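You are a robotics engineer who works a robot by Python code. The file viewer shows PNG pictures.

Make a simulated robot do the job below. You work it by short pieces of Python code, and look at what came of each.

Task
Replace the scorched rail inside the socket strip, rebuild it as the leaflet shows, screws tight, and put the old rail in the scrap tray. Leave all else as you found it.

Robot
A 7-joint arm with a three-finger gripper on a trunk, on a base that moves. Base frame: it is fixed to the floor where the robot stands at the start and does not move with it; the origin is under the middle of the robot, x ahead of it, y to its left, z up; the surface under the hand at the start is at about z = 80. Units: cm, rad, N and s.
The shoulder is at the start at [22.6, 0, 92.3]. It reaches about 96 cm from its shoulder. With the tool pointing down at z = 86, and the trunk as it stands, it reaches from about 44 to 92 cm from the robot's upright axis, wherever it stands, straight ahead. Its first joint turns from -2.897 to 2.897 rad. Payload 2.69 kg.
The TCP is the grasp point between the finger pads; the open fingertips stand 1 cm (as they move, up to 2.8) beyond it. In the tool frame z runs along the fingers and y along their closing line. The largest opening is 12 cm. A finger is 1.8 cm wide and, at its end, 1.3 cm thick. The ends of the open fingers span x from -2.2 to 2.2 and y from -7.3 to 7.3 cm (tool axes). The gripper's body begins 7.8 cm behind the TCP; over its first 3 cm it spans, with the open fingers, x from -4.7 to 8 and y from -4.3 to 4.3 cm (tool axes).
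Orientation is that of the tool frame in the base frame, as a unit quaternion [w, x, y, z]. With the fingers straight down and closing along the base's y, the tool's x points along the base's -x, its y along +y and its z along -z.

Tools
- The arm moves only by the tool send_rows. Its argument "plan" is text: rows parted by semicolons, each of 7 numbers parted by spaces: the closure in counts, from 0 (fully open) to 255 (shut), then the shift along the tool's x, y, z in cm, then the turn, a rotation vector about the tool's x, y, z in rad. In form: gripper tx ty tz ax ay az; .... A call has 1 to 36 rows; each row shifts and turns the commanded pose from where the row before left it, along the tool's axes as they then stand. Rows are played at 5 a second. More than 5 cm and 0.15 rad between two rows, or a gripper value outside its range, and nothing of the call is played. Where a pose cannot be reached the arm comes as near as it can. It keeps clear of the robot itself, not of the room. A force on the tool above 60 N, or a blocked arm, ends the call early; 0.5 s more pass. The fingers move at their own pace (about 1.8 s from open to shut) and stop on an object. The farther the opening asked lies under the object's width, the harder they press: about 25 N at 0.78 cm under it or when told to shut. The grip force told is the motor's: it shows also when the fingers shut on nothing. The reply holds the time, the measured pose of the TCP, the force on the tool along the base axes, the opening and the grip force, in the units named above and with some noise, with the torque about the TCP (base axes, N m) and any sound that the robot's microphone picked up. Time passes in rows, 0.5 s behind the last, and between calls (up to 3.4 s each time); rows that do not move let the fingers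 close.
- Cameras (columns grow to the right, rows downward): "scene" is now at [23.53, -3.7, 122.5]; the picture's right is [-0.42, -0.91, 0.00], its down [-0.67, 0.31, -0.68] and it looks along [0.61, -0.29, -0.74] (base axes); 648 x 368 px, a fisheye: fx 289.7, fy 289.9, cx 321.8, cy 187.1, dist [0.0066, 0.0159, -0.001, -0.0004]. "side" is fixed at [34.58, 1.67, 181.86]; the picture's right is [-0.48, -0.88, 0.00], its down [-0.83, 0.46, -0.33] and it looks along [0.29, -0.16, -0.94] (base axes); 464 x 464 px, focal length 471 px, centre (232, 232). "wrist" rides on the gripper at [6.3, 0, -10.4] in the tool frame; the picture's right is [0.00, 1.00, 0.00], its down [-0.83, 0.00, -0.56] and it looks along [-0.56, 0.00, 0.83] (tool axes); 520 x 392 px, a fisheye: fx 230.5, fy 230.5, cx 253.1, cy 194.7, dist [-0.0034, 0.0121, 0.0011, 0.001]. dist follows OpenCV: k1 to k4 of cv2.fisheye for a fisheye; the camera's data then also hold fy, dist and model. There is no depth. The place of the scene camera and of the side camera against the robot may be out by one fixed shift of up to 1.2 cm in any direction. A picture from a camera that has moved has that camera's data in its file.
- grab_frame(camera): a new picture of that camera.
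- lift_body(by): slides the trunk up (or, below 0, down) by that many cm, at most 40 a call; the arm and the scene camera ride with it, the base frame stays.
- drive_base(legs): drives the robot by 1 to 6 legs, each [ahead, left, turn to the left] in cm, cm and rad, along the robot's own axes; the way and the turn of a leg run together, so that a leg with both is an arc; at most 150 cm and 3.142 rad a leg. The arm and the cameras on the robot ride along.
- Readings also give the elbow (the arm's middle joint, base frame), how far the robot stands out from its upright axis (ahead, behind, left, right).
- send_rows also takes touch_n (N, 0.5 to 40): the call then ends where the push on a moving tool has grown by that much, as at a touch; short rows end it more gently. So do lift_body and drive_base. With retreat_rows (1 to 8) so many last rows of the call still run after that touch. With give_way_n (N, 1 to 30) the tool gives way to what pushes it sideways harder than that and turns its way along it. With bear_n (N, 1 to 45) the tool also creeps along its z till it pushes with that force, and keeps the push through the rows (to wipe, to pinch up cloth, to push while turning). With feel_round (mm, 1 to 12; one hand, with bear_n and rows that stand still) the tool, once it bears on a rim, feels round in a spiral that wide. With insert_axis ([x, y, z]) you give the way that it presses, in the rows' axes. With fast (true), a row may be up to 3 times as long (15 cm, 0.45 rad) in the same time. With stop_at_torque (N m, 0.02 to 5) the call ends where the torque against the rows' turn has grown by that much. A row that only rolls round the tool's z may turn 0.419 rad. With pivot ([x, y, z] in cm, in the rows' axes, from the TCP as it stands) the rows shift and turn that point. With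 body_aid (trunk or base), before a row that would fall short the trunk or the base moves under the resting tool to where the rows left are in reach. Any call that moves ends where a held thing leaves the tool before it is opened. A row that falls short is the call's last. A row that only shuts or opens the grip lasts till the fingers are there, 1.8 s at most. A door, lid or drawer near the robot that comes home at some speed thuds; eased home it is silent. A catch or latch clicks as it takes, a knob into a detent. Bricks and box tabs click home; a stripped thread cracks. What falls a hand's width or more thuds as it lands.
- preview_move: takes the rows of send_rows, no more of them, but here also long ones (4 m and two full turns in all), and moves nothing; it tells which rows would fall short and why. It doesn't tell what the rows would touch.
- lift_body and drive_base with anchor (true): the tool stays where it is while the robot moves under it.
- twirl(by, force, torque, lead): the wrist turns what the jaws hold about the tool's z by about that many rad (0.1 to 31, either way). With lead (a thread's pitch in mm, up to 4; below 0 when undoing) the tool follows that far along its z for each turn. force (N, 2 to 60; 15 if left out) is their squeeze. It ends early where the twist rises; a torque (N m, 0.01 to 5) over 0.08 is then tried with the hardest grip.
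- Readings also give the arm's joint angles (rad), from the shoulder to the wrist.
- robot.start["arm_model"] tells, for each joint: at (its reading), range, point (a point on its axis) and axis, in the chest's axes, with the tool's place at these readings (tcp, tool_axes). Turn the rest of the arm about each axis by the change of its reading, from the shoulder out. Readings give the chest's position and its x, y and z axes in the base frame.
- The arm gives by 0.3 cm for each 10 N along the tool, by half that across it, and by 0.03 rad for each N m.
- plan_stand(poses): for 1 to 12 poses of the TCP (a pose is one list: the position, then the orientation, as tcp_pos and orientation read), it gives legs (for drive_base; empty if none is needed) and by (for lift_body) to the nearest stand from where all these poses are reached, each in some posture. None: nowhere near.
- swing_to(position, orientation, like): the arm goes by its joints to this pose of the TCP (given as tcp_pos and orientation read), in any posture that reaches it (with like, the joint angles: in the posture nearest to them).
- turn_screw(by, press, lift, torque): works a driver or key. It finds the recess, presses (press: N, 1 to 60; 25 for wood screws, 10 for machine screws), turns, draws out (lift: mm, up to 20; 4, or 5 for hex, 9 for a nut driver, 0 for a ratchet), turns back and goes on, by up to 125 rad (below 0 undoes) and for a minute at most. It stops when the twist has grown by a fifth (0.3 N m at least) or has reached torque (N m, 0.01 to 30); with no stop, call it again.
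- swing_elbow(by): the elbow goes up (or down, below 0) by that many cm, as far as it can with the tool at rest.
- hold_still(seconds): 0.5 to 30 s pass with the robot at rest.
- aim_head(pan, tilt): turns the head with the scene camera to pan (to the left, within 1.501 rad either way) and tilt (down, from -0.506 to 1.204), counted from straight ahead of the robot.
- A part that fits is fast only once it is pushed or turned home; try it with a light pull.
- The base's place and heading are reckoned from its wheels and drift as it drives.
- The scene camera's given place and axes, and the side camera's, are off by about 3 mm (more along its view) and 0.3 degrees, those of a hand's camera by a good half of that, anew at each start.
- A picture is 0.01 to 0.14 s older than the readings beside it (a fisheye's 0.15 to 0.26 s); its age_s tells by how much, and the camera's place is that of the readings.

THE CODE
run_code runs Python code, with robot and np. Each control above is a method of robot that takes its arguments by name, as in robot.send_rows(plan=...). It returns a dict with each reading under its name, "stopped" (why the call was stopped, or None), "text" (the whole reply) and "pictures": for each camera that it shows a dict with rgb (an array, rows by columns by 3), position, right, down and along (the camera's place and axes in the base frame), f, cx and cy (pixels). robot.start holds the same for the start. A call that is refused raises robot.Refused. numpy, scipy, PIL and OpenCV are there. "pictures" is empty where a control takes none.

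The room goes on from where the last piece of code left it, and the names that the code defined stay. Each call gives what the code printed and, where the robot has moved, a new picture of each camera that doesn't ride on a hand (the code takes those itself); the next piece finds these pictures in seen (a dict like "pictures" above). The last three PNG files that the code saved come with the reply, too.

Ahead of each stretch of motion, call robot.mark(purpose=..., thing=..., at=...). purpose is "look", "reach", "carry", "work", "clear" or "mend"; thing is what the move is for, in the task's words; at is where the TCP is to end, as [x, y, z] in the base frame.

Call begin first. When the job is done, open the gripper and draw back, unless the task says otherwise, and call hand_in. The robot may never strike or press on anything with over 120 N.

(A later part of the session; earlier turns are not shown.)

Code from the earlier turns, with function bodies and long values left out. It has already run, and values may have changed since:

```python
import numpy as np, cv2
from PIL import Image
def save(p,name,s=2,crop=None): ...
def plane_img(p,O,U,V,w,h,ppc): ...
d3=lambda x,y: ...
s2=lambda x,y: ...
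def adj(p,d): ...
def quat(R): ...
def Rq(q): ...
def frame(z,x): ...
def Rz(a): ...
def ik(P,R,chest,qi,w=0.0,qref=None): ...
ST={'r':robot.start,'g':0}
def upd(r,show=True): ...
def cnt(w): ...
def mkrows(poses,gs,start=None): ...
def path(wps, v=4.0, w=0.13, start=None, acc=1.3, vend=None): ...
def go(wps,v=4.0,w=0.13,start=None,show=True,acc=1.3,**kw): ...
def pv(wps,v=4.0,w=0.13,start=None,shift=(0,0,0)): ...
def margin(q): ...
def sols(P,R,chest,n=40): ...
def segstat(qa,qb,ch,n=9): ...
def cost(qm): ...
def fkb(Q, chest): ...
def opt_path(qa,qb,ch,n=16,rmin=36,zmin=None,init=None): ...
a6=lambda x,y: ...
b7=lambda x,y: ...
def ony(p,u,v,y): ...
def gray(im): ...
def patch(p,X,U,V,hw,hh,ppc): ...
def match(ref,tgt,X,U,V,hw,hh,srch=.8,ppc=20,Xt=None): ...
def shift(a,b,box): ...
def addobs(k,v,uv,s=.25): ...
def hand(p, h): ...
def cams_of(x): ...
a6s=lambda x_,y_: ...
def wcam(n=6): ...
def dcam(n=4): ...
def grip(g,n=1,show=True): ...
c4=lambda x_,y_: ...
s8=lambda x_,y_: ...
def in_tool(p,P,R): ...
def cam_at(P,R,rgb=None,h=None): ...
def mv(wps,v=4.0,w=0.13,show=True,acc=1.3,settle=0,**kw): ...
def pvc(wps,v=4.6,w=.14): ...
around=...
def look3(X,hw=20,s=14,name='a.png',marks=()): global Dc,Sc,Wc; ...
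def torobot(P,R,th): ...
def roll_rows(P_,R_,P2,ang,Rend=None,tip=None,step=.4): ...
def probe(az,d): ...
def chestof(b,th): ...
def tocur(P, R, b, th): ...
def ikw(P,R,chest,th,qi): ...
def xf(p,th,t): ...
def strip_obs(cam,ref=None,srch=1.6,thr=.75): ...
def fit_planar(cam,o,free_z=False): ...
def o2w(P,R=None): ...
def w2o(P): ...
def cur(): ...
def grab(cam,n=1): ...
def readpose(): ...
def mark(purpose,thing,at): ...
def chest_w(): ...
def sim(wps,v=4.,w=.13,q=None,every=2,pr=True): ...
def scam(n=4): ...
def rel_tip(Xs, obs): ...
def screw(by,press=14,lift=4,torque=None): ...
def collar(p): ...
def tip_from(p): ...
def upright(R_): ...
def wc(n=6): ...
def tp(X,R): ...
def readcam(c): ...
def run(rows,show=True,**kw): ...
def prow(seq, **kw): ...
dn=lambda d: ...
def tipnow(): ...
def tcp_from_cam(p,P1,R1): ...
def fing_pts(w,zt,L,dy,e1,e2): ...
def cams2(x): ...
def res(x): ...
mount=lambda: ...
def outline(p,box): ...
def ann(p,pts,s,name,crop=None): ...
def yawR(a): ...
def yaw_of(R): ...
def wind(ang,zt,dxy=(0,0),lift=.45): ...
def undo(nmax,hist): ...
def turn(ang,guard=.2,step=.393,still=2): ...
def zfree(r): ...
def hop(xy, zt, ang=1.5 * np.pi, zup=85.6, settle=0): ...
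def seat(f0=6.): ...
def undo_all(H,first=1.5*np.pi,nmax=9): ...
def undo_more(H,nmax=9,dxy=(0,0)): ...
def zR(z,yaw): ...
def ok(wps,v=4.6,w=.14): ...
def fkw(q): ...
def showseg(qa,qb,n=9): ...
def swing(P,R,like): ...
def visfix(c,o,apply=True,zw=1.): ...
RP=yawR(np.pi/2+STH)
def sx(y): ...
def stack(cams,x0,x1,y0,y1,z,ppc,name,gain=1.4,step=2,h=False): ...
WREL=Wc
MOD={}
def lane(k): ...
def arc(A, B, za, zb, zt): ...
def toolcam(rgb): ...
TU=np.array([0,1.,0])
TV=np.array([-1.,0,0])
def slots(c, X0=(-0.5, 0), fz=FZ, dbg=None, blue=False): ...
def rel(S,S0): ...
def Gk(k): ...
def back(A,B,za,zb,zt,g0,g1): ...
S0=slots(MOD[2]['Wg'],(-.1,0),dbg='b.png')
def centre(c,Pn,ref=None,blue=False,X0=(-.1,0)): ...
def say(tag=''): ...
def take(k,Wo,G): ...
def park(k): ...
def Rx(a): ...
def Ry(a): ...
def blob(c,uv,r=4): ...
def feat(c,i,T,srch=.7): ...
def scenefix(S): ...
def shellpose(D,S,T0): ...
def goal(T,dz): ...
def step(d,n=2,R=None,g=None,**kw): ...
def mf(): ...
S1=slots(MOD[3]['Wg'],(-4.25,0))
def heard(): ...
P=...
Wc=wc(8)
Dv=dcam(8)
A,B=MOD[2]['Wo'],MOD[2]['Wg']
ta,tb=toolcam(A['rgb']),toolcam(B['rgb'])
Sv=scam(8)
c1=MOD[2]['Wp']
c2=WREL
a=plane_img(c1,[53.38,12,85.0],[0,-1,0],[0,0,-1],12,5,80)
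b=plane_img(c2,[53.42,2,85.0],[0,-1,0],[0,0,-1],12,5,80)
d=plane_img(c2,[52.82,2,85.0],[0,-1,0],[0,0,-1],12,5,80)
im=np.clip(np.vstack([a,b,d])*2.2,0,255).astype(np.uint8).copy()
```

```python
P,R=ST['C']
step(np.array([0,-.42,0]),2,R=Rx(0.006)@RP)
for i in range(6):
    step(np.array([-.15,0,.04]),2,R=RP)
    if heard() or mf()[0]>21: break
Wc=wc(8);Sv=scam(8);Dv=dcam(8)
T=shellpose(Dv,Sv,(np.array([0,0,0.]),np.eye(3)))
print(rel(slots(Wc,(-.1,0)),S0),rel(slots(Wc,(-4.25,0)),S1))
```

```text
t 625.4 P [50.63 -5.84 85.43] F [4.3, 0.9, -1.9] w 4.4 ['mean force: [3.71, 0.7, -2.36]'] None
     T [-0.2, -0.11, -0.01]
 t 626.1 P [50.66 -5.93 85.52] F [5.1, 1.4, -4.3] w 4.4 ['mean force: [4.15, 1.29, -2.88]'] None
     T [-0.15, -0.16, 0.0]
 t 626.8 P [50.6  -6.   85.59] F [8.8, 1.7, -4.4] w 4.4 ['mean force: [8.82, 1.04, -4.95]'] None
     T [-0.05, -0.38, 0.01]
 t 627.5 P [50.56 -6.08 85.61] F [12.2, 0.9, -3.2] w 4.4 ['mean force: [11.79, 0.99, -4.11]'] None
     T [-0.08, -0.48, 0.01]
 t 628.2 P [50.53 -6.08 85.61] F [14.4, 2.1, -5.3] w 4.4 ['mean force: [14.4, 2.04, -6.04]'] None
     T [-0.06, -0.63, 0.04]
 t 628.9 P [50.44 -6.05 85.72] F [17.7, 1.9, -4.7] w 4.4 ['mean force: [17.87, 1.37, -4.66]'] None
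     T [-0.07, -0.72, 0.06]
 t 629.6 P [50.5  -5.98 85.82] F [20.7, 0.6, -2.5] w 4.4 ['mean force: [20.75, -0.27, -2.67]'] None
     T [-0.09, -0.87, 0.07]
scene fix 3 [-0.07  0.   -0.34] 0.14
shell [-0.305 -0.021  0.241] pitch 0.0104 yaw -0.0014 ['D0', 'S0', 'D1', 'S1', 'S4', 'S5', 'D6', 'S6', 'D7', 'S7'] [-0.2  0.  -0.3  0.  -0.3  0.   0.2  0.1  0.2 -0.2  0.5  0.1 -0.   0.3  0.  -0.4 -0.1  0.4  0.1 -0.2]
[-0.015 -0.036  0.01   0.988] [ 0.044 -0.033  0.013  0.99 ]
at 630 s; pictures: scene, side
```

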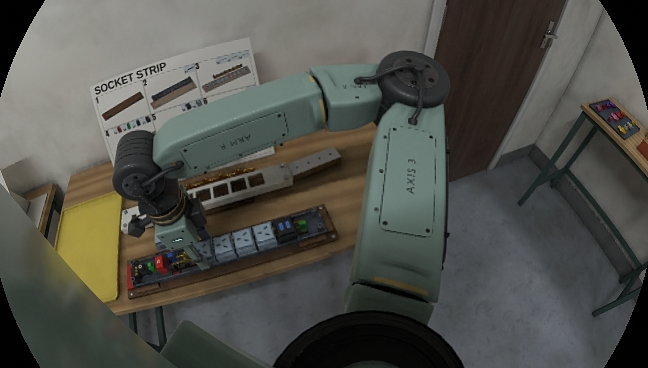

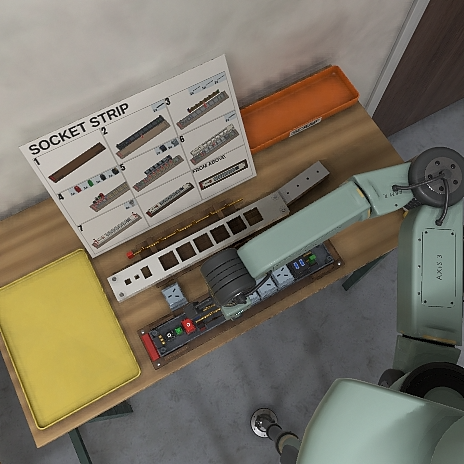

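```python
for i in range(3):
    step(np.array([0,0,.16]),2)
    if heard(): break
Wc=wc(8);Sv=scam(8);Dv=dcam(8)
T=shellpose(Dv,Sv,(np.array([-.3,0,0.3]),np.eye(3)))
print(rel(slots(Wc,(-.1,0)),S0),rel(slots(Wc,(-4.25,0)),S1));save(Wc,'a.png',2)
```

```text
t 630.3 P [50.44 -6.1  85.84] F [18.4, 0.6, -2.1] w 4.46 ['mean force: [19.26, 0.53, -3.49]'] None
     T [-0.1, -0.81, 0.08]
 t 631.2 P [50.28 -6.04 85.98] F [16.6, -1.0, -3.9] w 4.46 ['mean force: [16.91, -0.89, -5.33]', 'heard: pop'] None
     T [-0.05, -0.7, 0.04]
scene fix 3 [-0.08 -0.01 -0.32] 0.15
shell [-0.303 -0.025  0.271] pitch 0.0090 yaw -0.0013 ['D0', 'S0', 'D1', 'S1', 'S4', 'S5', 'D6', 'S6', 'D7', 'S7'] [-0.2 -0.  -0.4  0.1 -0.3 -0.   0.1  0.1  0.2 -0.1  0.5  0.1 -0.   0.2  0.1 -0.4 -0.1  0.3  0.1 -0.2]
[ 0.029 -0.088  0.02   0.982] [0.254 0.115 0.006 0.973]
at 631 s; pictures: scene, side, a.png
```

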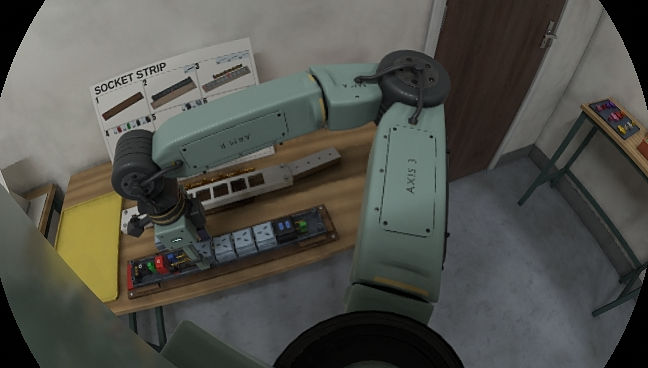

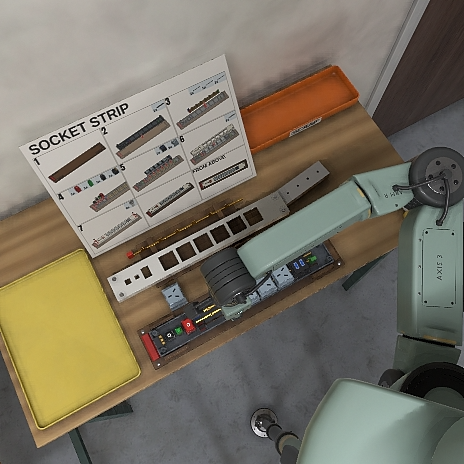

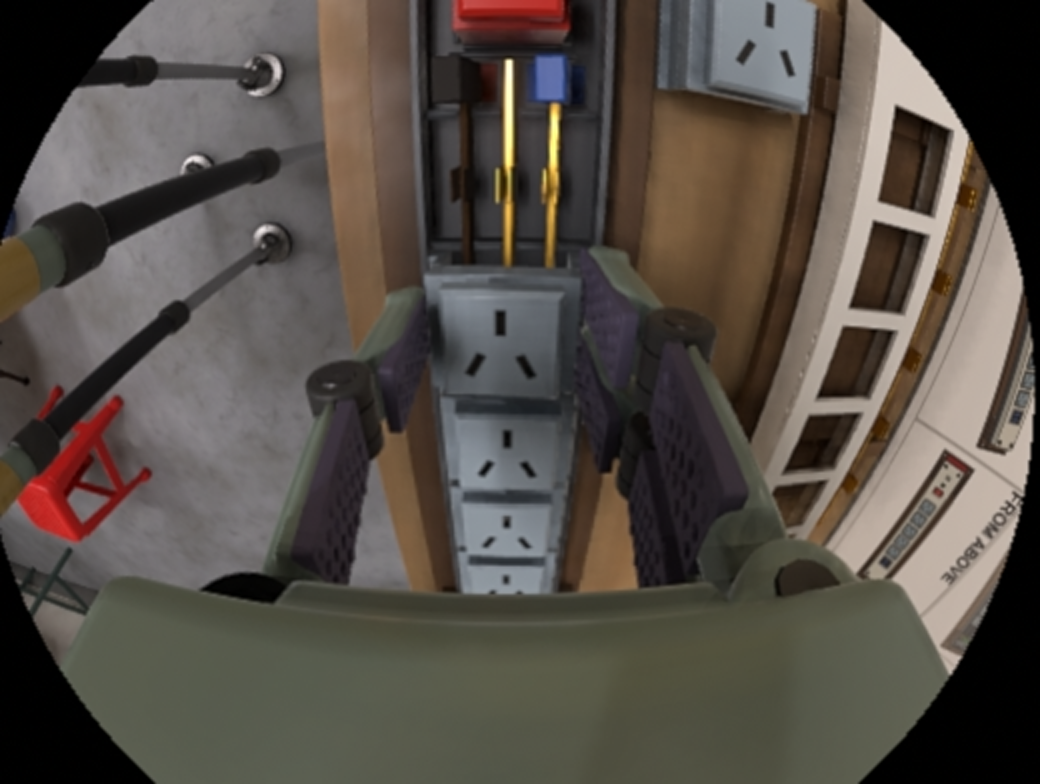

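```python
P,R=ST['C'];print(P)
mv([(P+[1.02,0,0.05],RP)],v=.35,settle=3,show=False);say();print(ST['r']['torque'])
Wc=wc(8);Sv=scam(8);Dv=dcam(8)
T=shellpose(Dv,Sv,(np.array([0,0,0.]),np.eye(3)))
print(rel(slots(Wc,(-.1,0)),S0),rel(slots(Wc,(-4.0,0)),S1));save(Wc,'a.png',2)
```

```text
[49.7   -5.917 86.14 ]
 t 633.1 P [50.67 -5.99 86.2 ] F [-0.9, -0.4, -0.4] w 4.46 ['mean force: [-1.32, 0.5, -0.17]'] None
[0.01, 0.04, -0.02]
scene fix 4 [-0.1  -0.03 -0.22] 0.16
shell [-0.012 -0.034  0.043] pitch 0.0117 yaw -0.0019 ['D0', 'S0', 'D1', 'S1', 'S4', 'D5', 'S5', 'D6', 'S6', 'D7', 'S7'] [-0.   0.  -0.1  0.  -0.1 -0.1  0.   0.   0.1 -0.1 -0.   0.1  0.6 -0.  -0.   0.2 -0.  -0.2 -0.1  0.2  0.  -0.1]
[ 0.026 -0.103  0.02   0.987] [0.579 0.053 0.002 0.942]
at 633 s; pictures: scene, side, a.png
```

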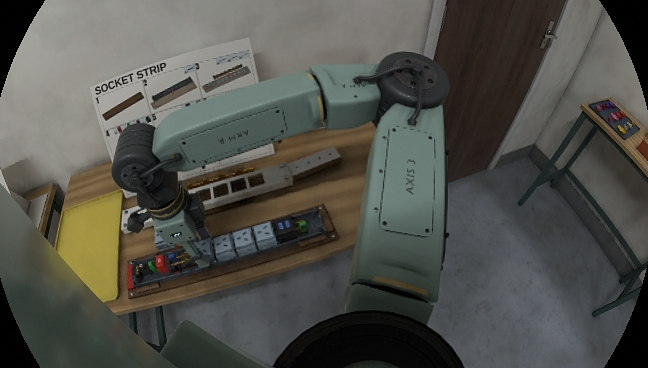

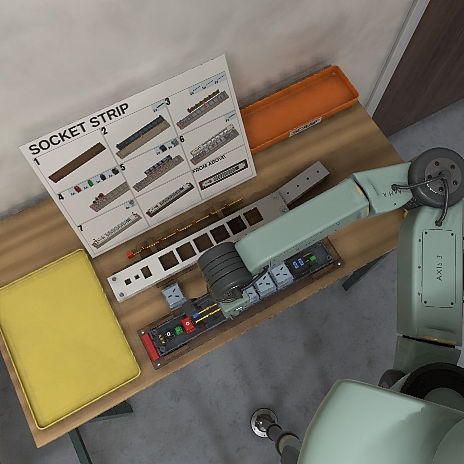

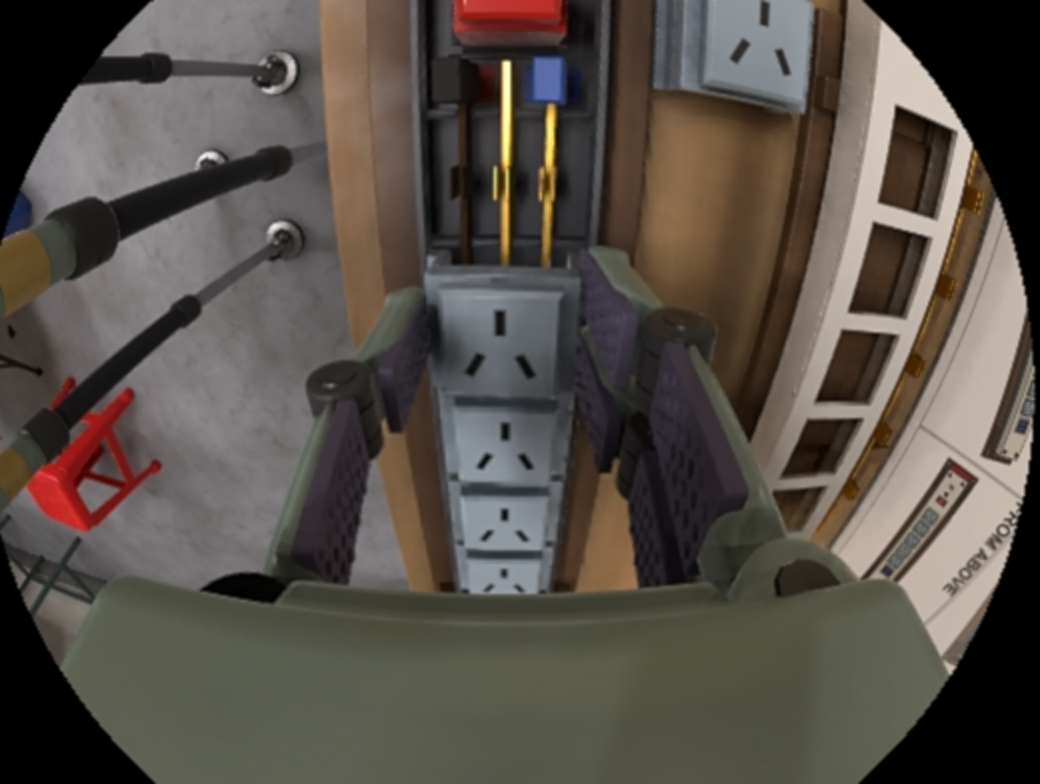

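```python
def lift_park(k):
    M=MOD[k];P,R=ST['C'];nm='socket' if k<7 else 'USB module'
    L=lane(k)+[0,0,84.14+M['G'][2]-85.4];M['L']=L
    mark('carry',nm,L)
    r=mv([(np.r_[P[:2],87.3],RP)],v=.5,touch_n=3.5,show=False);say('up')
    if r['stopped'] or r['wrist_force'][2]<-2.4: return False
    w=arc(ST['C'][0],L+[0,0,.6],88.9,88.2,90.1)
    mv(w,v=2.6,acc=1.1,show=False);say('over')
    r=mv([(L-[0,0,.35],RP)],v=.2,touch_n=2.5,show=False);say('down')
    ST['C']=(np.r_[L[:2],ST['C'][0][2]],RP);M['L']=ST['C'][0].copy()
    M['Wp']=wc();return True
ST['C']=(ST['C'][0],RP)
print(lift_park(3))
save(MOD[3].get('Wp',Wc),'a.png',2)
```

```text
up t 634.4 P [50.71 -5.99 87.32] F [0.7, -0.3, -1.1] w 4.46 [] None
over t 636.7 P [57.83 -1.96 84.65] F [0.3, 1.6, 0.3] w 4.46 [] None
down t 638.1 P [57.8  -2.05 84.49] F [0.6, 0.6, -0.2] w 4.46 [] stopped in row 4: the force on the tool changed by as much as was asked; the commanded pose now lies on the row's line, as far along as the tool got
True
at 638 s; pictures: scene, side, a.png
```

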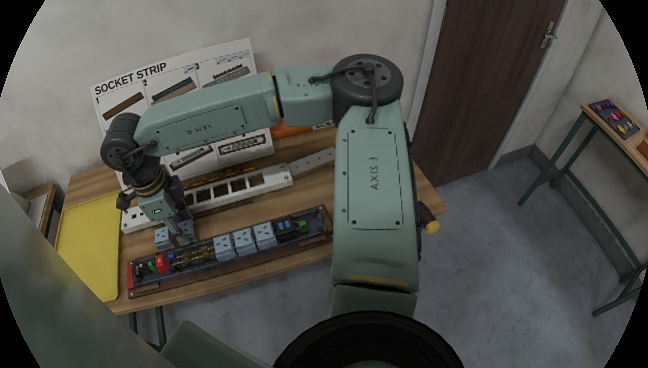

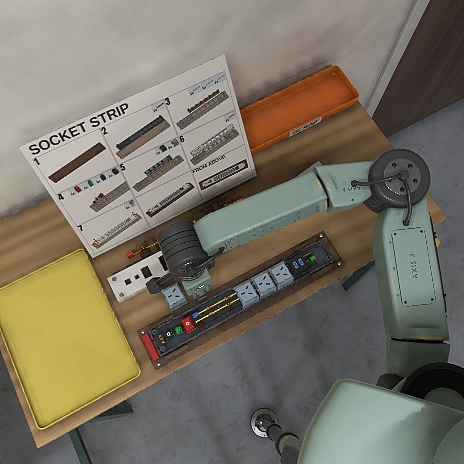

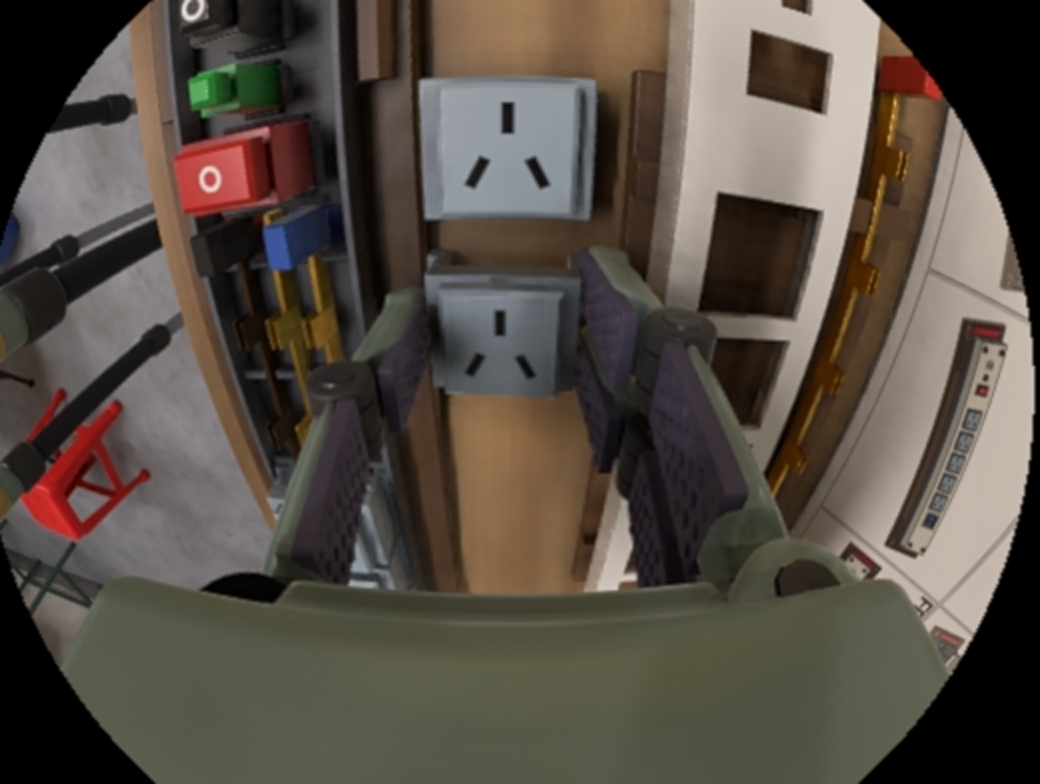

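```python
def release_to(k,G,g1=5.4,nm='socket'):
    P=ST['C'][0]
    mark('clear',nm,P+[0,0,3])
    grip(cnt(5.05),1,show=False);say('open')
    MOD[k]['Wr']=wc();
    mark('reach','socket' if k<6 else 'USB module',G)
    mv(back(P,G,87.0,87.6,88.6,cnt(5.05),cnt(g1)),v=2.8,settle=3,show=False);say('at')
    return wc()
G=Gk(4)
Wo=release_to(3,G)
print(rel(slots(MOD[3]['Wr'],(-.1,0)),S0))
d=centre(Wo,G);MOD[4]=dict(G=G,Wo=Wo)
mark('work','socket',G+[0,0,.7])
mv([(G+[-.25,0,0],RP)],v=1,show=False)
grip(255,2,show=False);say('closed');print(ST['r']['torque'])
Wg=wc();print(rel(slots(Wg,(-.1,0)),S0),rel(slots(Wg,(-4.25,0)),S1));MOD[4]['Wg']=Wg
save(Wo,'a.png',2)
```

```text
open t 638.6 P [57.8  -2.05 84.49] F [0.2, 0.0, -0.5] w 5.05 ['mean force: [-0.22, -0.06, 0.2]'] None
at t 641.1 P [ 50.66 -10.16  85.39] F [0.7, 0.1, -0.3] w 5.37 ['mean force: [-0.2, 0.08, 0.15]'] None
[0.124 0.008 0.003 0.968]
off [-0.203  0.053  0.005  0.991]
closed t 642.9 P [ 50.51 -10.23  85.48] F [4.5, -1.9, -0.4] w 4.41 ['mean force: [2.32, -0.8, 0.13]', 'heard: pop'] None
[-0.04, -0.16, 0.03]
[ 0.056  0.007 -0.001  0.997] [ 0.056  0.059 -0.003  1.001]
at 643 s; pictures: scene, side, a.png
```

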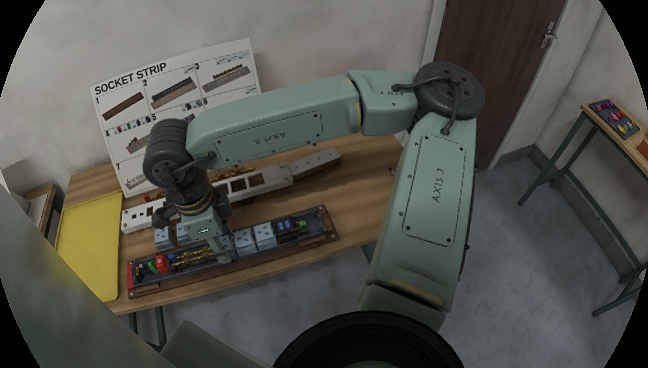

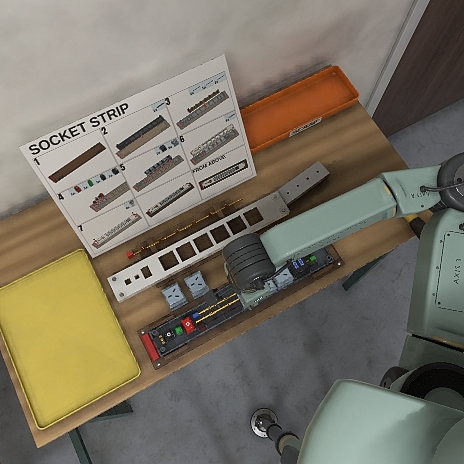

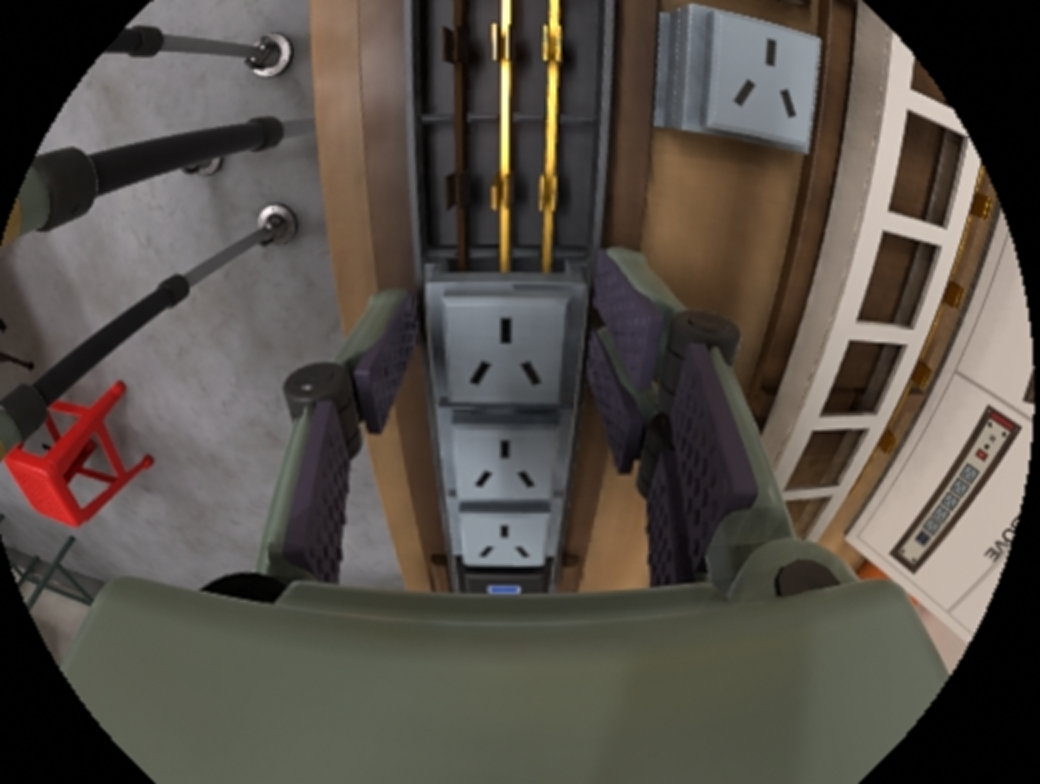

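```python
def lift_park(k,dx=.17):
    M=MOD[k];P,R=ST['C'];nm='socket' if k<7 else 'USB module'
    L=lane(k)+[0,0,84.14+M['G'][2]-85.4];M['L']=L
    mark('carry',nm,L)
    r=mv([(P+[dx,0,.45],RP),(np.r_[P[0]+dx,P[1],86.9],RP)],v=.5,touch_n=3.5,show=False);say('up')
    if r['stopped'] or r['wrist_force'][2]<-1.9: return False
    w=arc(ST['C'][0],L+[0,0,.5],88.9,88.2,90.1)
    mv(w,v=2.6,acc=1.1,touch_n=None,show=False) if False else mv(w,v=2.6,acc=1.1,show=False);say('over')
    r=mv([(L-[0,0,.35],RP)],v=.2,touch_n=2.5,show=False);say('down')
    ST['C']=(np.r_[L[:2],ST['C'][0][2]],RP);M['L']=ST['C'][0].copy()
    M['Wp']=wc();return True
def pop_grip(k,Wo,G,**kw):
    d=centre(Wo,G,**kw);MOD[k]=dict(G=G,Wo=Wo)
    mark('work','socket' if k<7 else 'USB module',G)
    mv([(G+[-.25,0,0],RP)],v=1,show=False)
    grip(255,2,show=False);say('closed');h=heard()
    MOD[k]['Wg']=wc();return h
if lift_park(4):
    G=Gk(5);Wo=release_to(4,G)
    print(pop_grip(5,Wo,G))
save(MOD[4]['Wp'],'a.png',1.5);save(Wo,'b.png',1.5)
```

```text
up t 644.6 P [ 50.54 -10.35  86.92] F [0.6, -0.5, 0.1] w 4.41 [] None
over t 646.8 P [57.84 -7.44 84.67] F [0.3, -0.6, -0.1] w 4.41 [] None
down t 648.4 P [57.85 -7.47 84.16] F [0.5, 0.2, 0.2] w 4.41 [] stopped in row 6: the force on the tool changed by as much as was asked; the commanded pose now lies on the row's line, as far along as the tool got
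open t 649.3 P [57.85 -7.47 84.16] F [0.2, -0.1, 0.5] w 5.03 ['mean force: [0.08, 0.23, 0.12]'] None
at t 651.8 P [ 50.74 -14.65  85.53] F [-0.6, -0.3, 0.4] w 5.45 ['mean force: [-0.3, 0.16, -0.21]'] None
off [ 0.113 -0.015  0.001  0.984]
closed t 653.5 P [ 50.61 -14.36  85.61] F [2.7, 1.1, 2.3] w 4.42 ['mean force: [1.98, 0.13, 0.87]', 'heard: pop'] None
pop
at 654 s; pictures: scene, side, a.png, b.png
```

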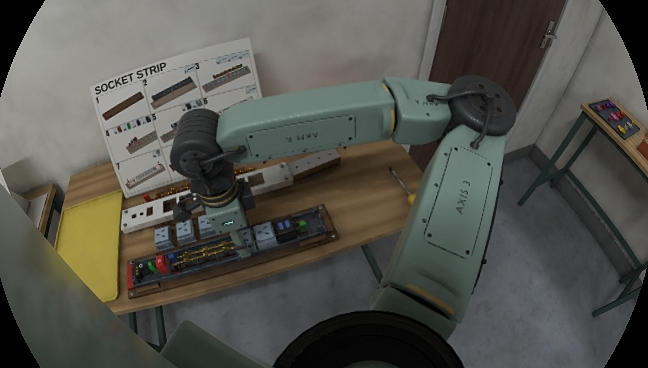

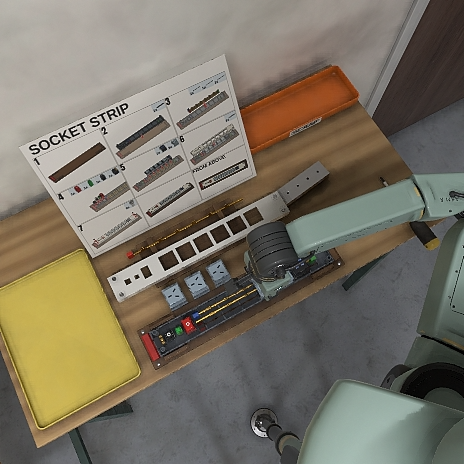

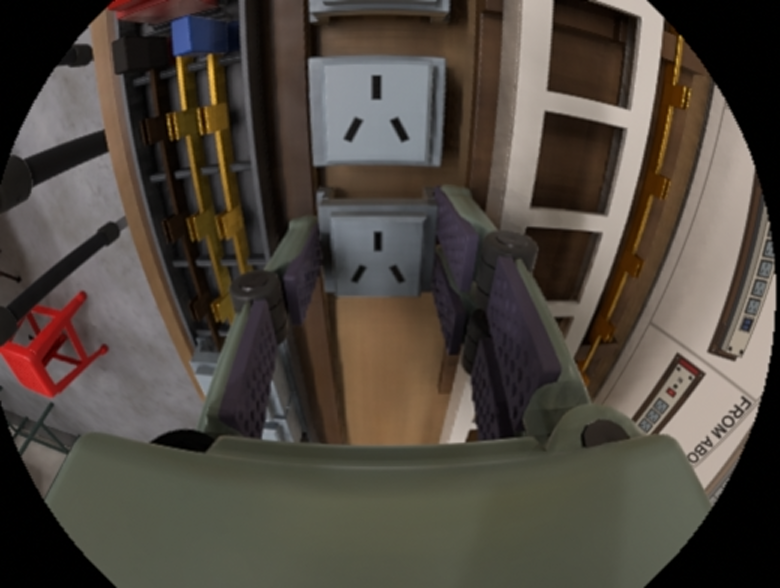

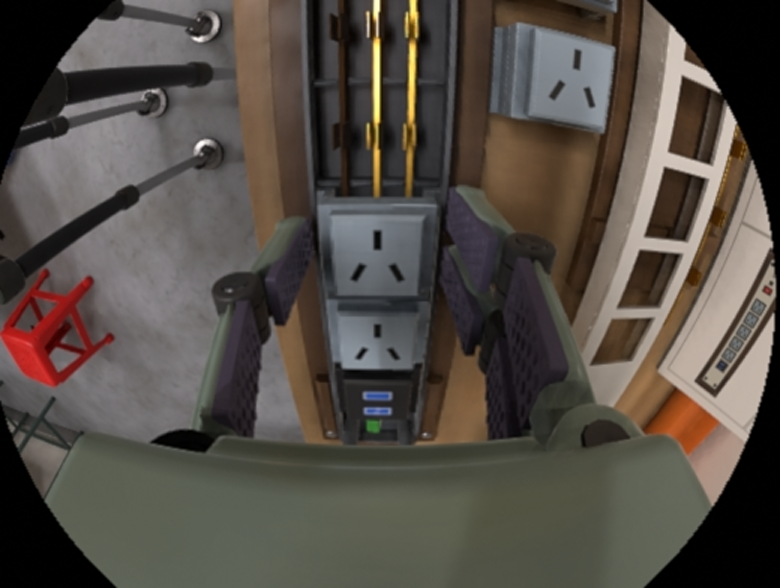

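```python
if lift_park(5):
    G=Gk(6);Wo=release_to(5,G)
    h=pop_grip(6,Wo,G);print(h)
    if h=='pop' and lift_park(6):
        G=Gk(7);Wo=release_to(6,G)
        print(slots(Wo,(-.5,0),blue=True,dbg='c.png'))
save(MOD[5]['Wp'],'a.png',1.5);save(Wo,'b.png',2)
```

```text
up t 655.1 P [ 50.55 -14.4   87.04] F [-0.1, 0.3, -0.7] w 4.42 [] None
over t 657.3 P [ 57.99 -12.6   84.9 ] F [0.6, 0.6, -0.3] w 4.42 [] None
down t 658.9 P [ 57.88 -12.55  84.22] F [-0.3, 0.6, 0.1] w 4.42 [] stopped in row 6: the force on the tool changed by as much as was asked; the commanded pose now lies on the row's line, as far along as the tool got
open t 659.4 P [ 57.87 -12.55  84.22] F [-0.3, 1.0, -0.1] w 5.03 ['mean force: [0.34, 0.04, -0.05]'] None
at t 661.7 P [ 50.77 -18.58  85.62] F [0.0, 1.3, 0.0] w 5.44 ['mean force: [0.17, -0.12, 0.06]'] None
off [-0.078 -0.082 -0.001  0.99 ]
closed t 663.6 P [ 50.62 -18.68  85.62] F [6.7, 0.4, 2.8] w 4.41 ['mean force: [3.49, 0.25, 1.35]', 'heard: pop'] None
pop
up t 665.2 P [ 50.51 -18.74  86.92] F [0.4, 0.4, -0.2] w 4.41 [] None
over t 667.4 P [ 57.86 -17.67  84.7 ] F [0.4, 0.4, 0.6] w 4.41 [] None
down t 669.0 P [ 57.87 -17.68  84.28] F [-0.3, 0.4, 0.3] w 4.41 [] stopped in row 6: the force on the tool changed by as much as was asked; the commanded pose now lies on the row's line, as far along as the tool got
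open t 669.6 P [ 57.78 -17.8   84.19] F [-0.8, 0.5, -0.4] w 5.02 ['mean force: [-0.17, -0.09, -0.1]'] None
at t 671.9 P [ 50.66 -22.77  85.37] F [-0.9, 1.0, 0.2] w 5.42 ['mean force: [-0.07, -0.18, -0.36]'] None
[[ 0.352 -0.086]
 [-0.965 -0.084]]
at 672 s; pictures: scene, side, c.png, a.png, b.png
```

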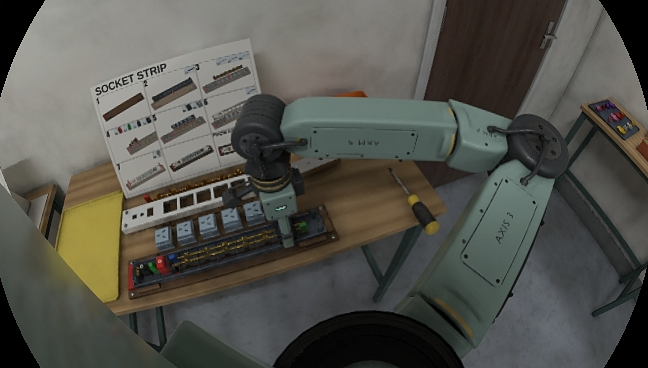

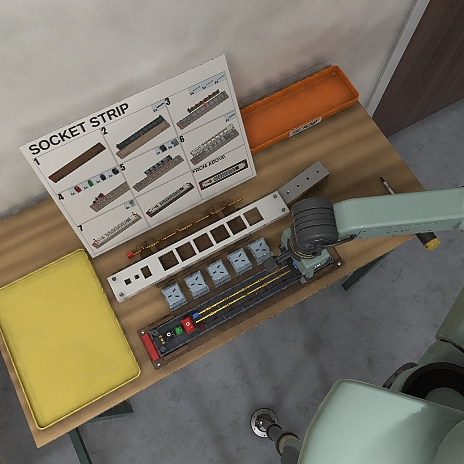

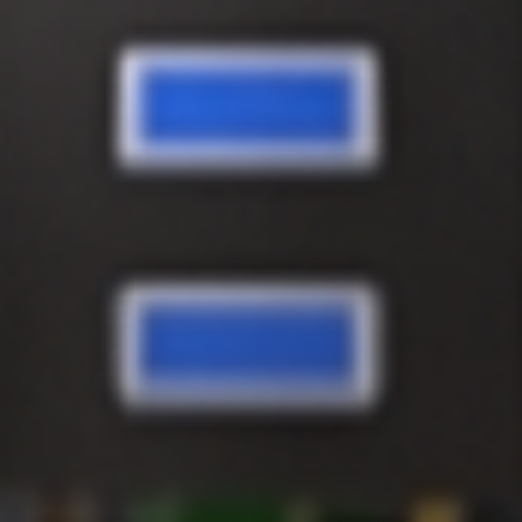

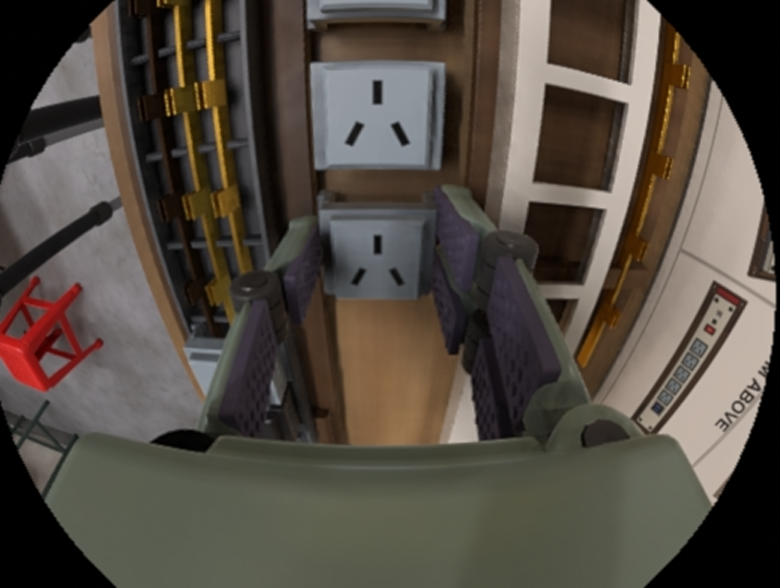

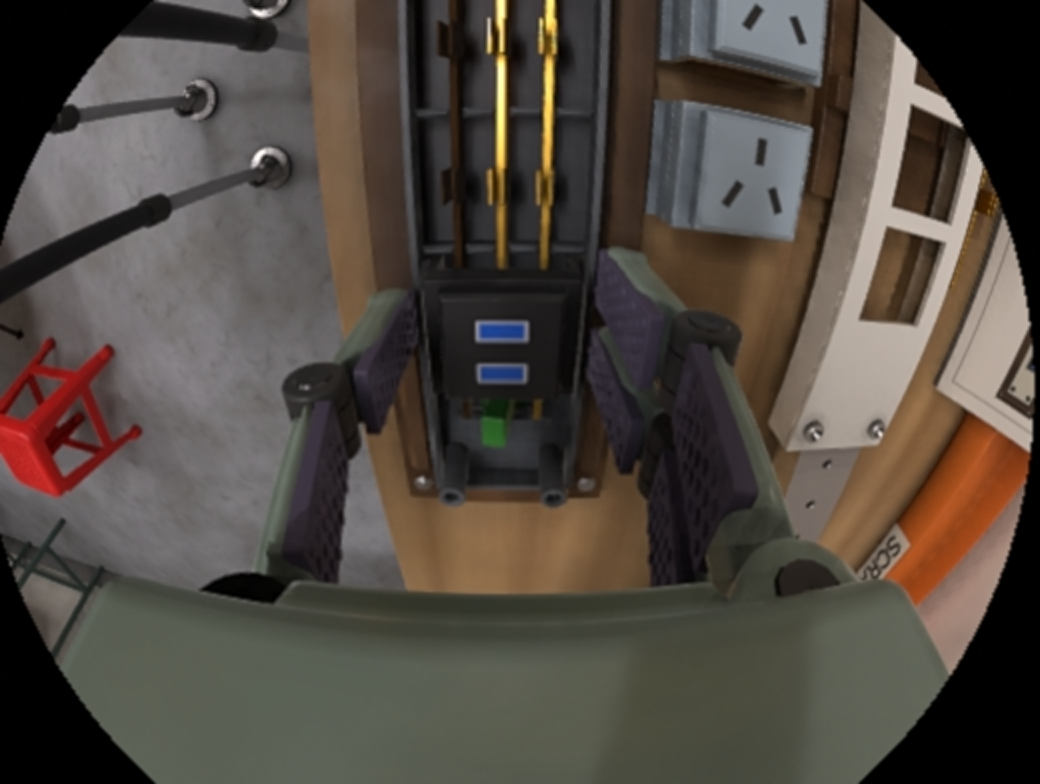

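```python
U0=slots(Wo,(-.5,0),blue=True)+[0.04,0.062]
h=pop_grip(7,Wo,G,ref=U0,blue=True,X0=(-.4,0));print(h)
if h=='pop': print(lift_park(7))
Wc=wc();save(Wc,'a.png',2)
```

```text
off [-0.04  -0.062  0.     1.   ]
closed t 673.9 P [ 50.56 -22.95  85.41] F [4.5, -2.0, 3.0] w 4.41 ['mean force: [3.77, -0.16, 1.38]', 'heard: pop'] None
pop
up t 675.0 P [ 50.56 -22.97  85.54] F [2.3, -0.5, 0.4] w 4.41 [] stopped in row 3: the force on the tool changed by as much as was asked; the commanded pose now lies on the row's line, as far along as the tool got
False
at 675 s; pictures: scene, side, a.png
```

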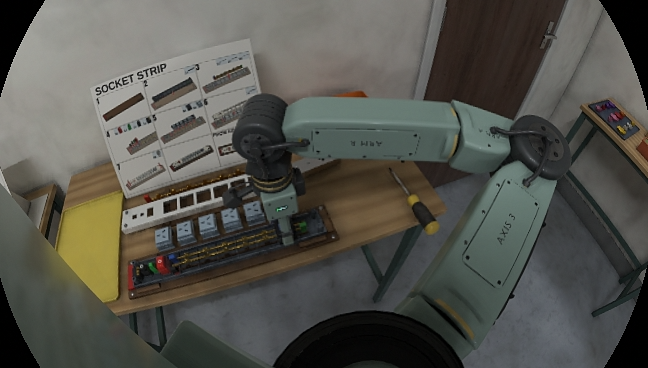

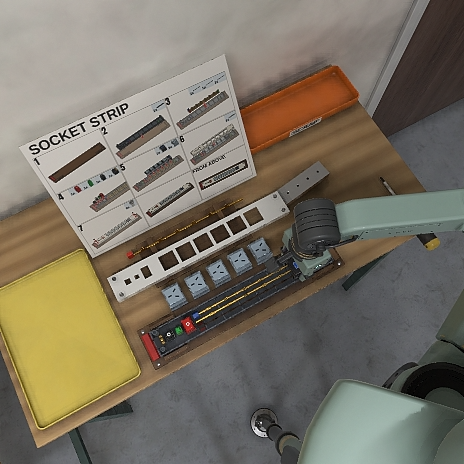

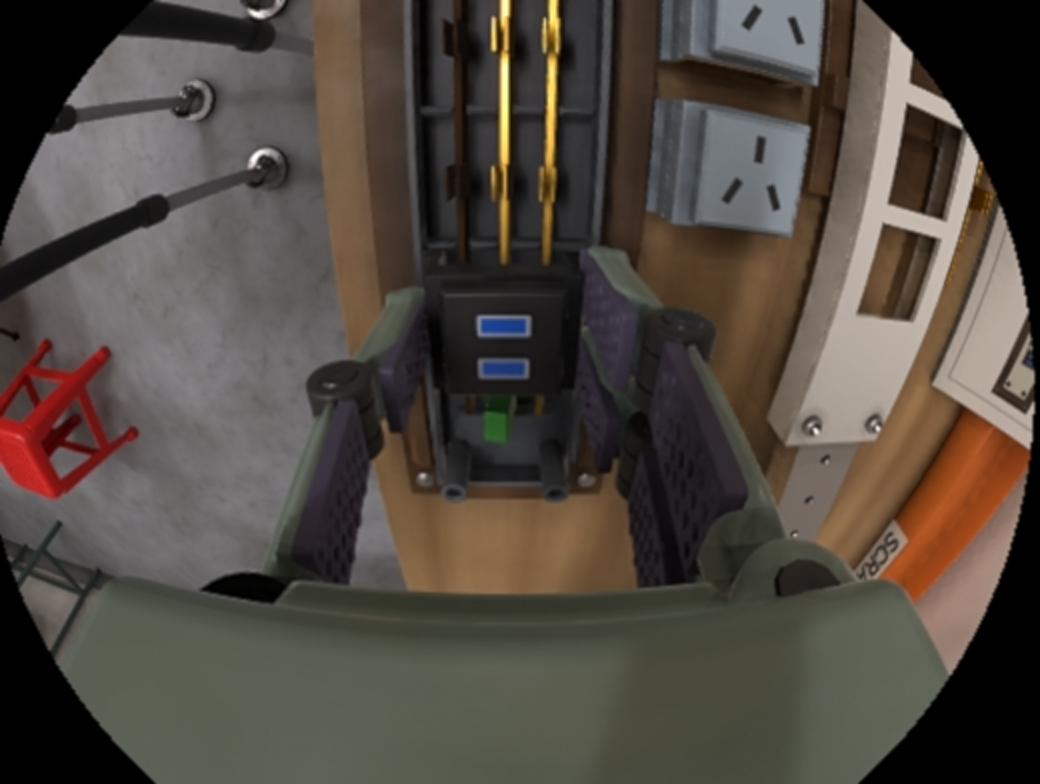

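```python
ST['C']=(G+[-.13,0,.15],RP)
print(lift_park(7,dx=.1))
save(MOD[7].get('Wp',Wc),'a.png',2)
```

```text
up t 676.7 P [ 50.51 -22.82  86.89] F [0.2, 0.6, -1.0] w 4.41 [] None
over t 678.8 P [ 57.66 -22.93  84.62] F [2.9, -0.5, -0.3] w 4.41 [] None
down t 680.3 P [ 57.7  -22.98  84.2 ] F [0.8, -0.3, -0.3] w 4.41 [] stopped in row 5: the force on the tool changed by as much as was asked; the commanded pose now lies on the row's line, as far along as the tool got
True
at 680 s; pictures: scene, side, a.png
```

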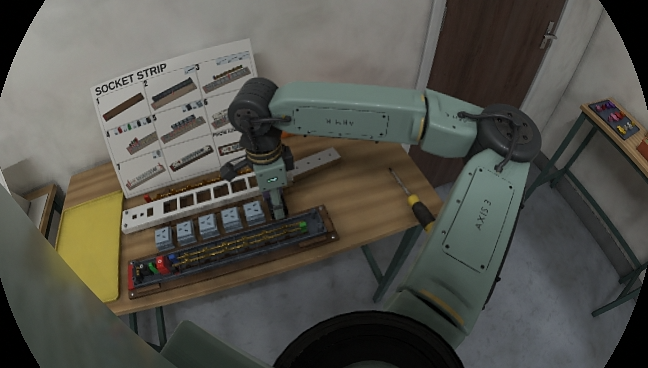

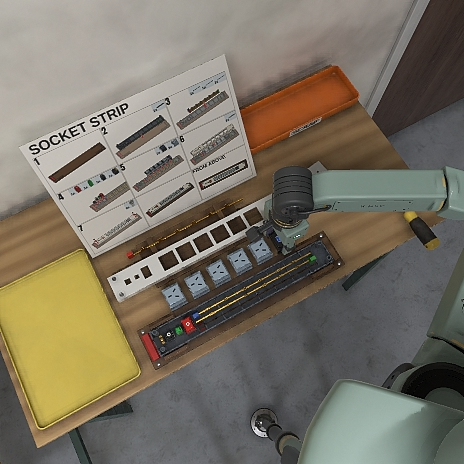

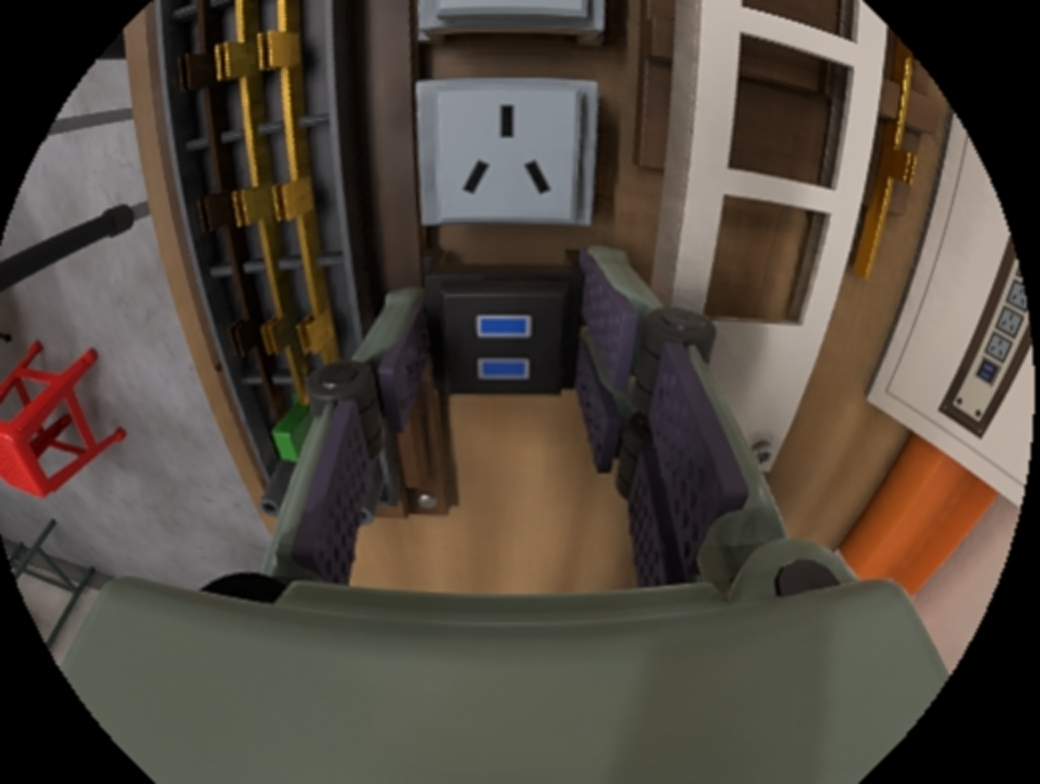

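```python
def zgrid(im,ztop,ppc,n=1,h=None):
    im=im.copy();h=h or im.shape[0]//n
    for k in range(n):
        for z in np.arange(np.ceil((ztop-h/ppc)*2)/2,ztop,.5):
            r=int((ztop-z)*ppc+h*k);cv2.line(im,(0,r),(20,r),(0,255,255),1);cv2.putText(im,'%.1f'%z,(22,r+4),0,.4,(0,255,255),1)
    return im
def vimg(c,x,y0,y1,z0,z1,ppc,gain=1.6):
    im=np.clip(plane_img(c,[x,y1,z1],[0,-1,0],[0,0,-1],y1-y0,z1-z0,ppc)*gain,0,255).astype(np.uint8)
    im=zgrid(im,z1,ppc)
    for y in np.arange(np.ceil(y0),y1): cv2.putText(im,'%g'%y,(int((y1-y)*ppc)-4,12),0,.4,(255,0,255),1);cv2.line(im,(int((y1-y)*ppc),14),(int((y1-y)*ppc),22),(255,0,255),1)
    return im
ims=[vimg(MOD[4]['Wp'],51.78,-12,4,80.5,85,70),vimg(MOD[4]['Wp'],50.5,-12,4,80.5,85,70),vimg(MOD[4]['Wp'],49.25,-12,4,80.5,85,70,2.5),vimg(MOD[3]['Wp'],70.45,-6,10,79.5,84,70)]
Image.fromarray(np.vstack(ims)).save('a.png')
save(np.clip(MOD[4]['Wp']['rgb']*1.7,0,255).astype(np.uint8),'b.png',6,(60,0,220,200))
save(np.clip(MOD[5]['Wo']['rgb']*1.7,0,255).astype(np.uint8),'c.png',8,(195,0,315,135))
```

```text
at 680 s; pictures: a.png, b.png, c.png
```

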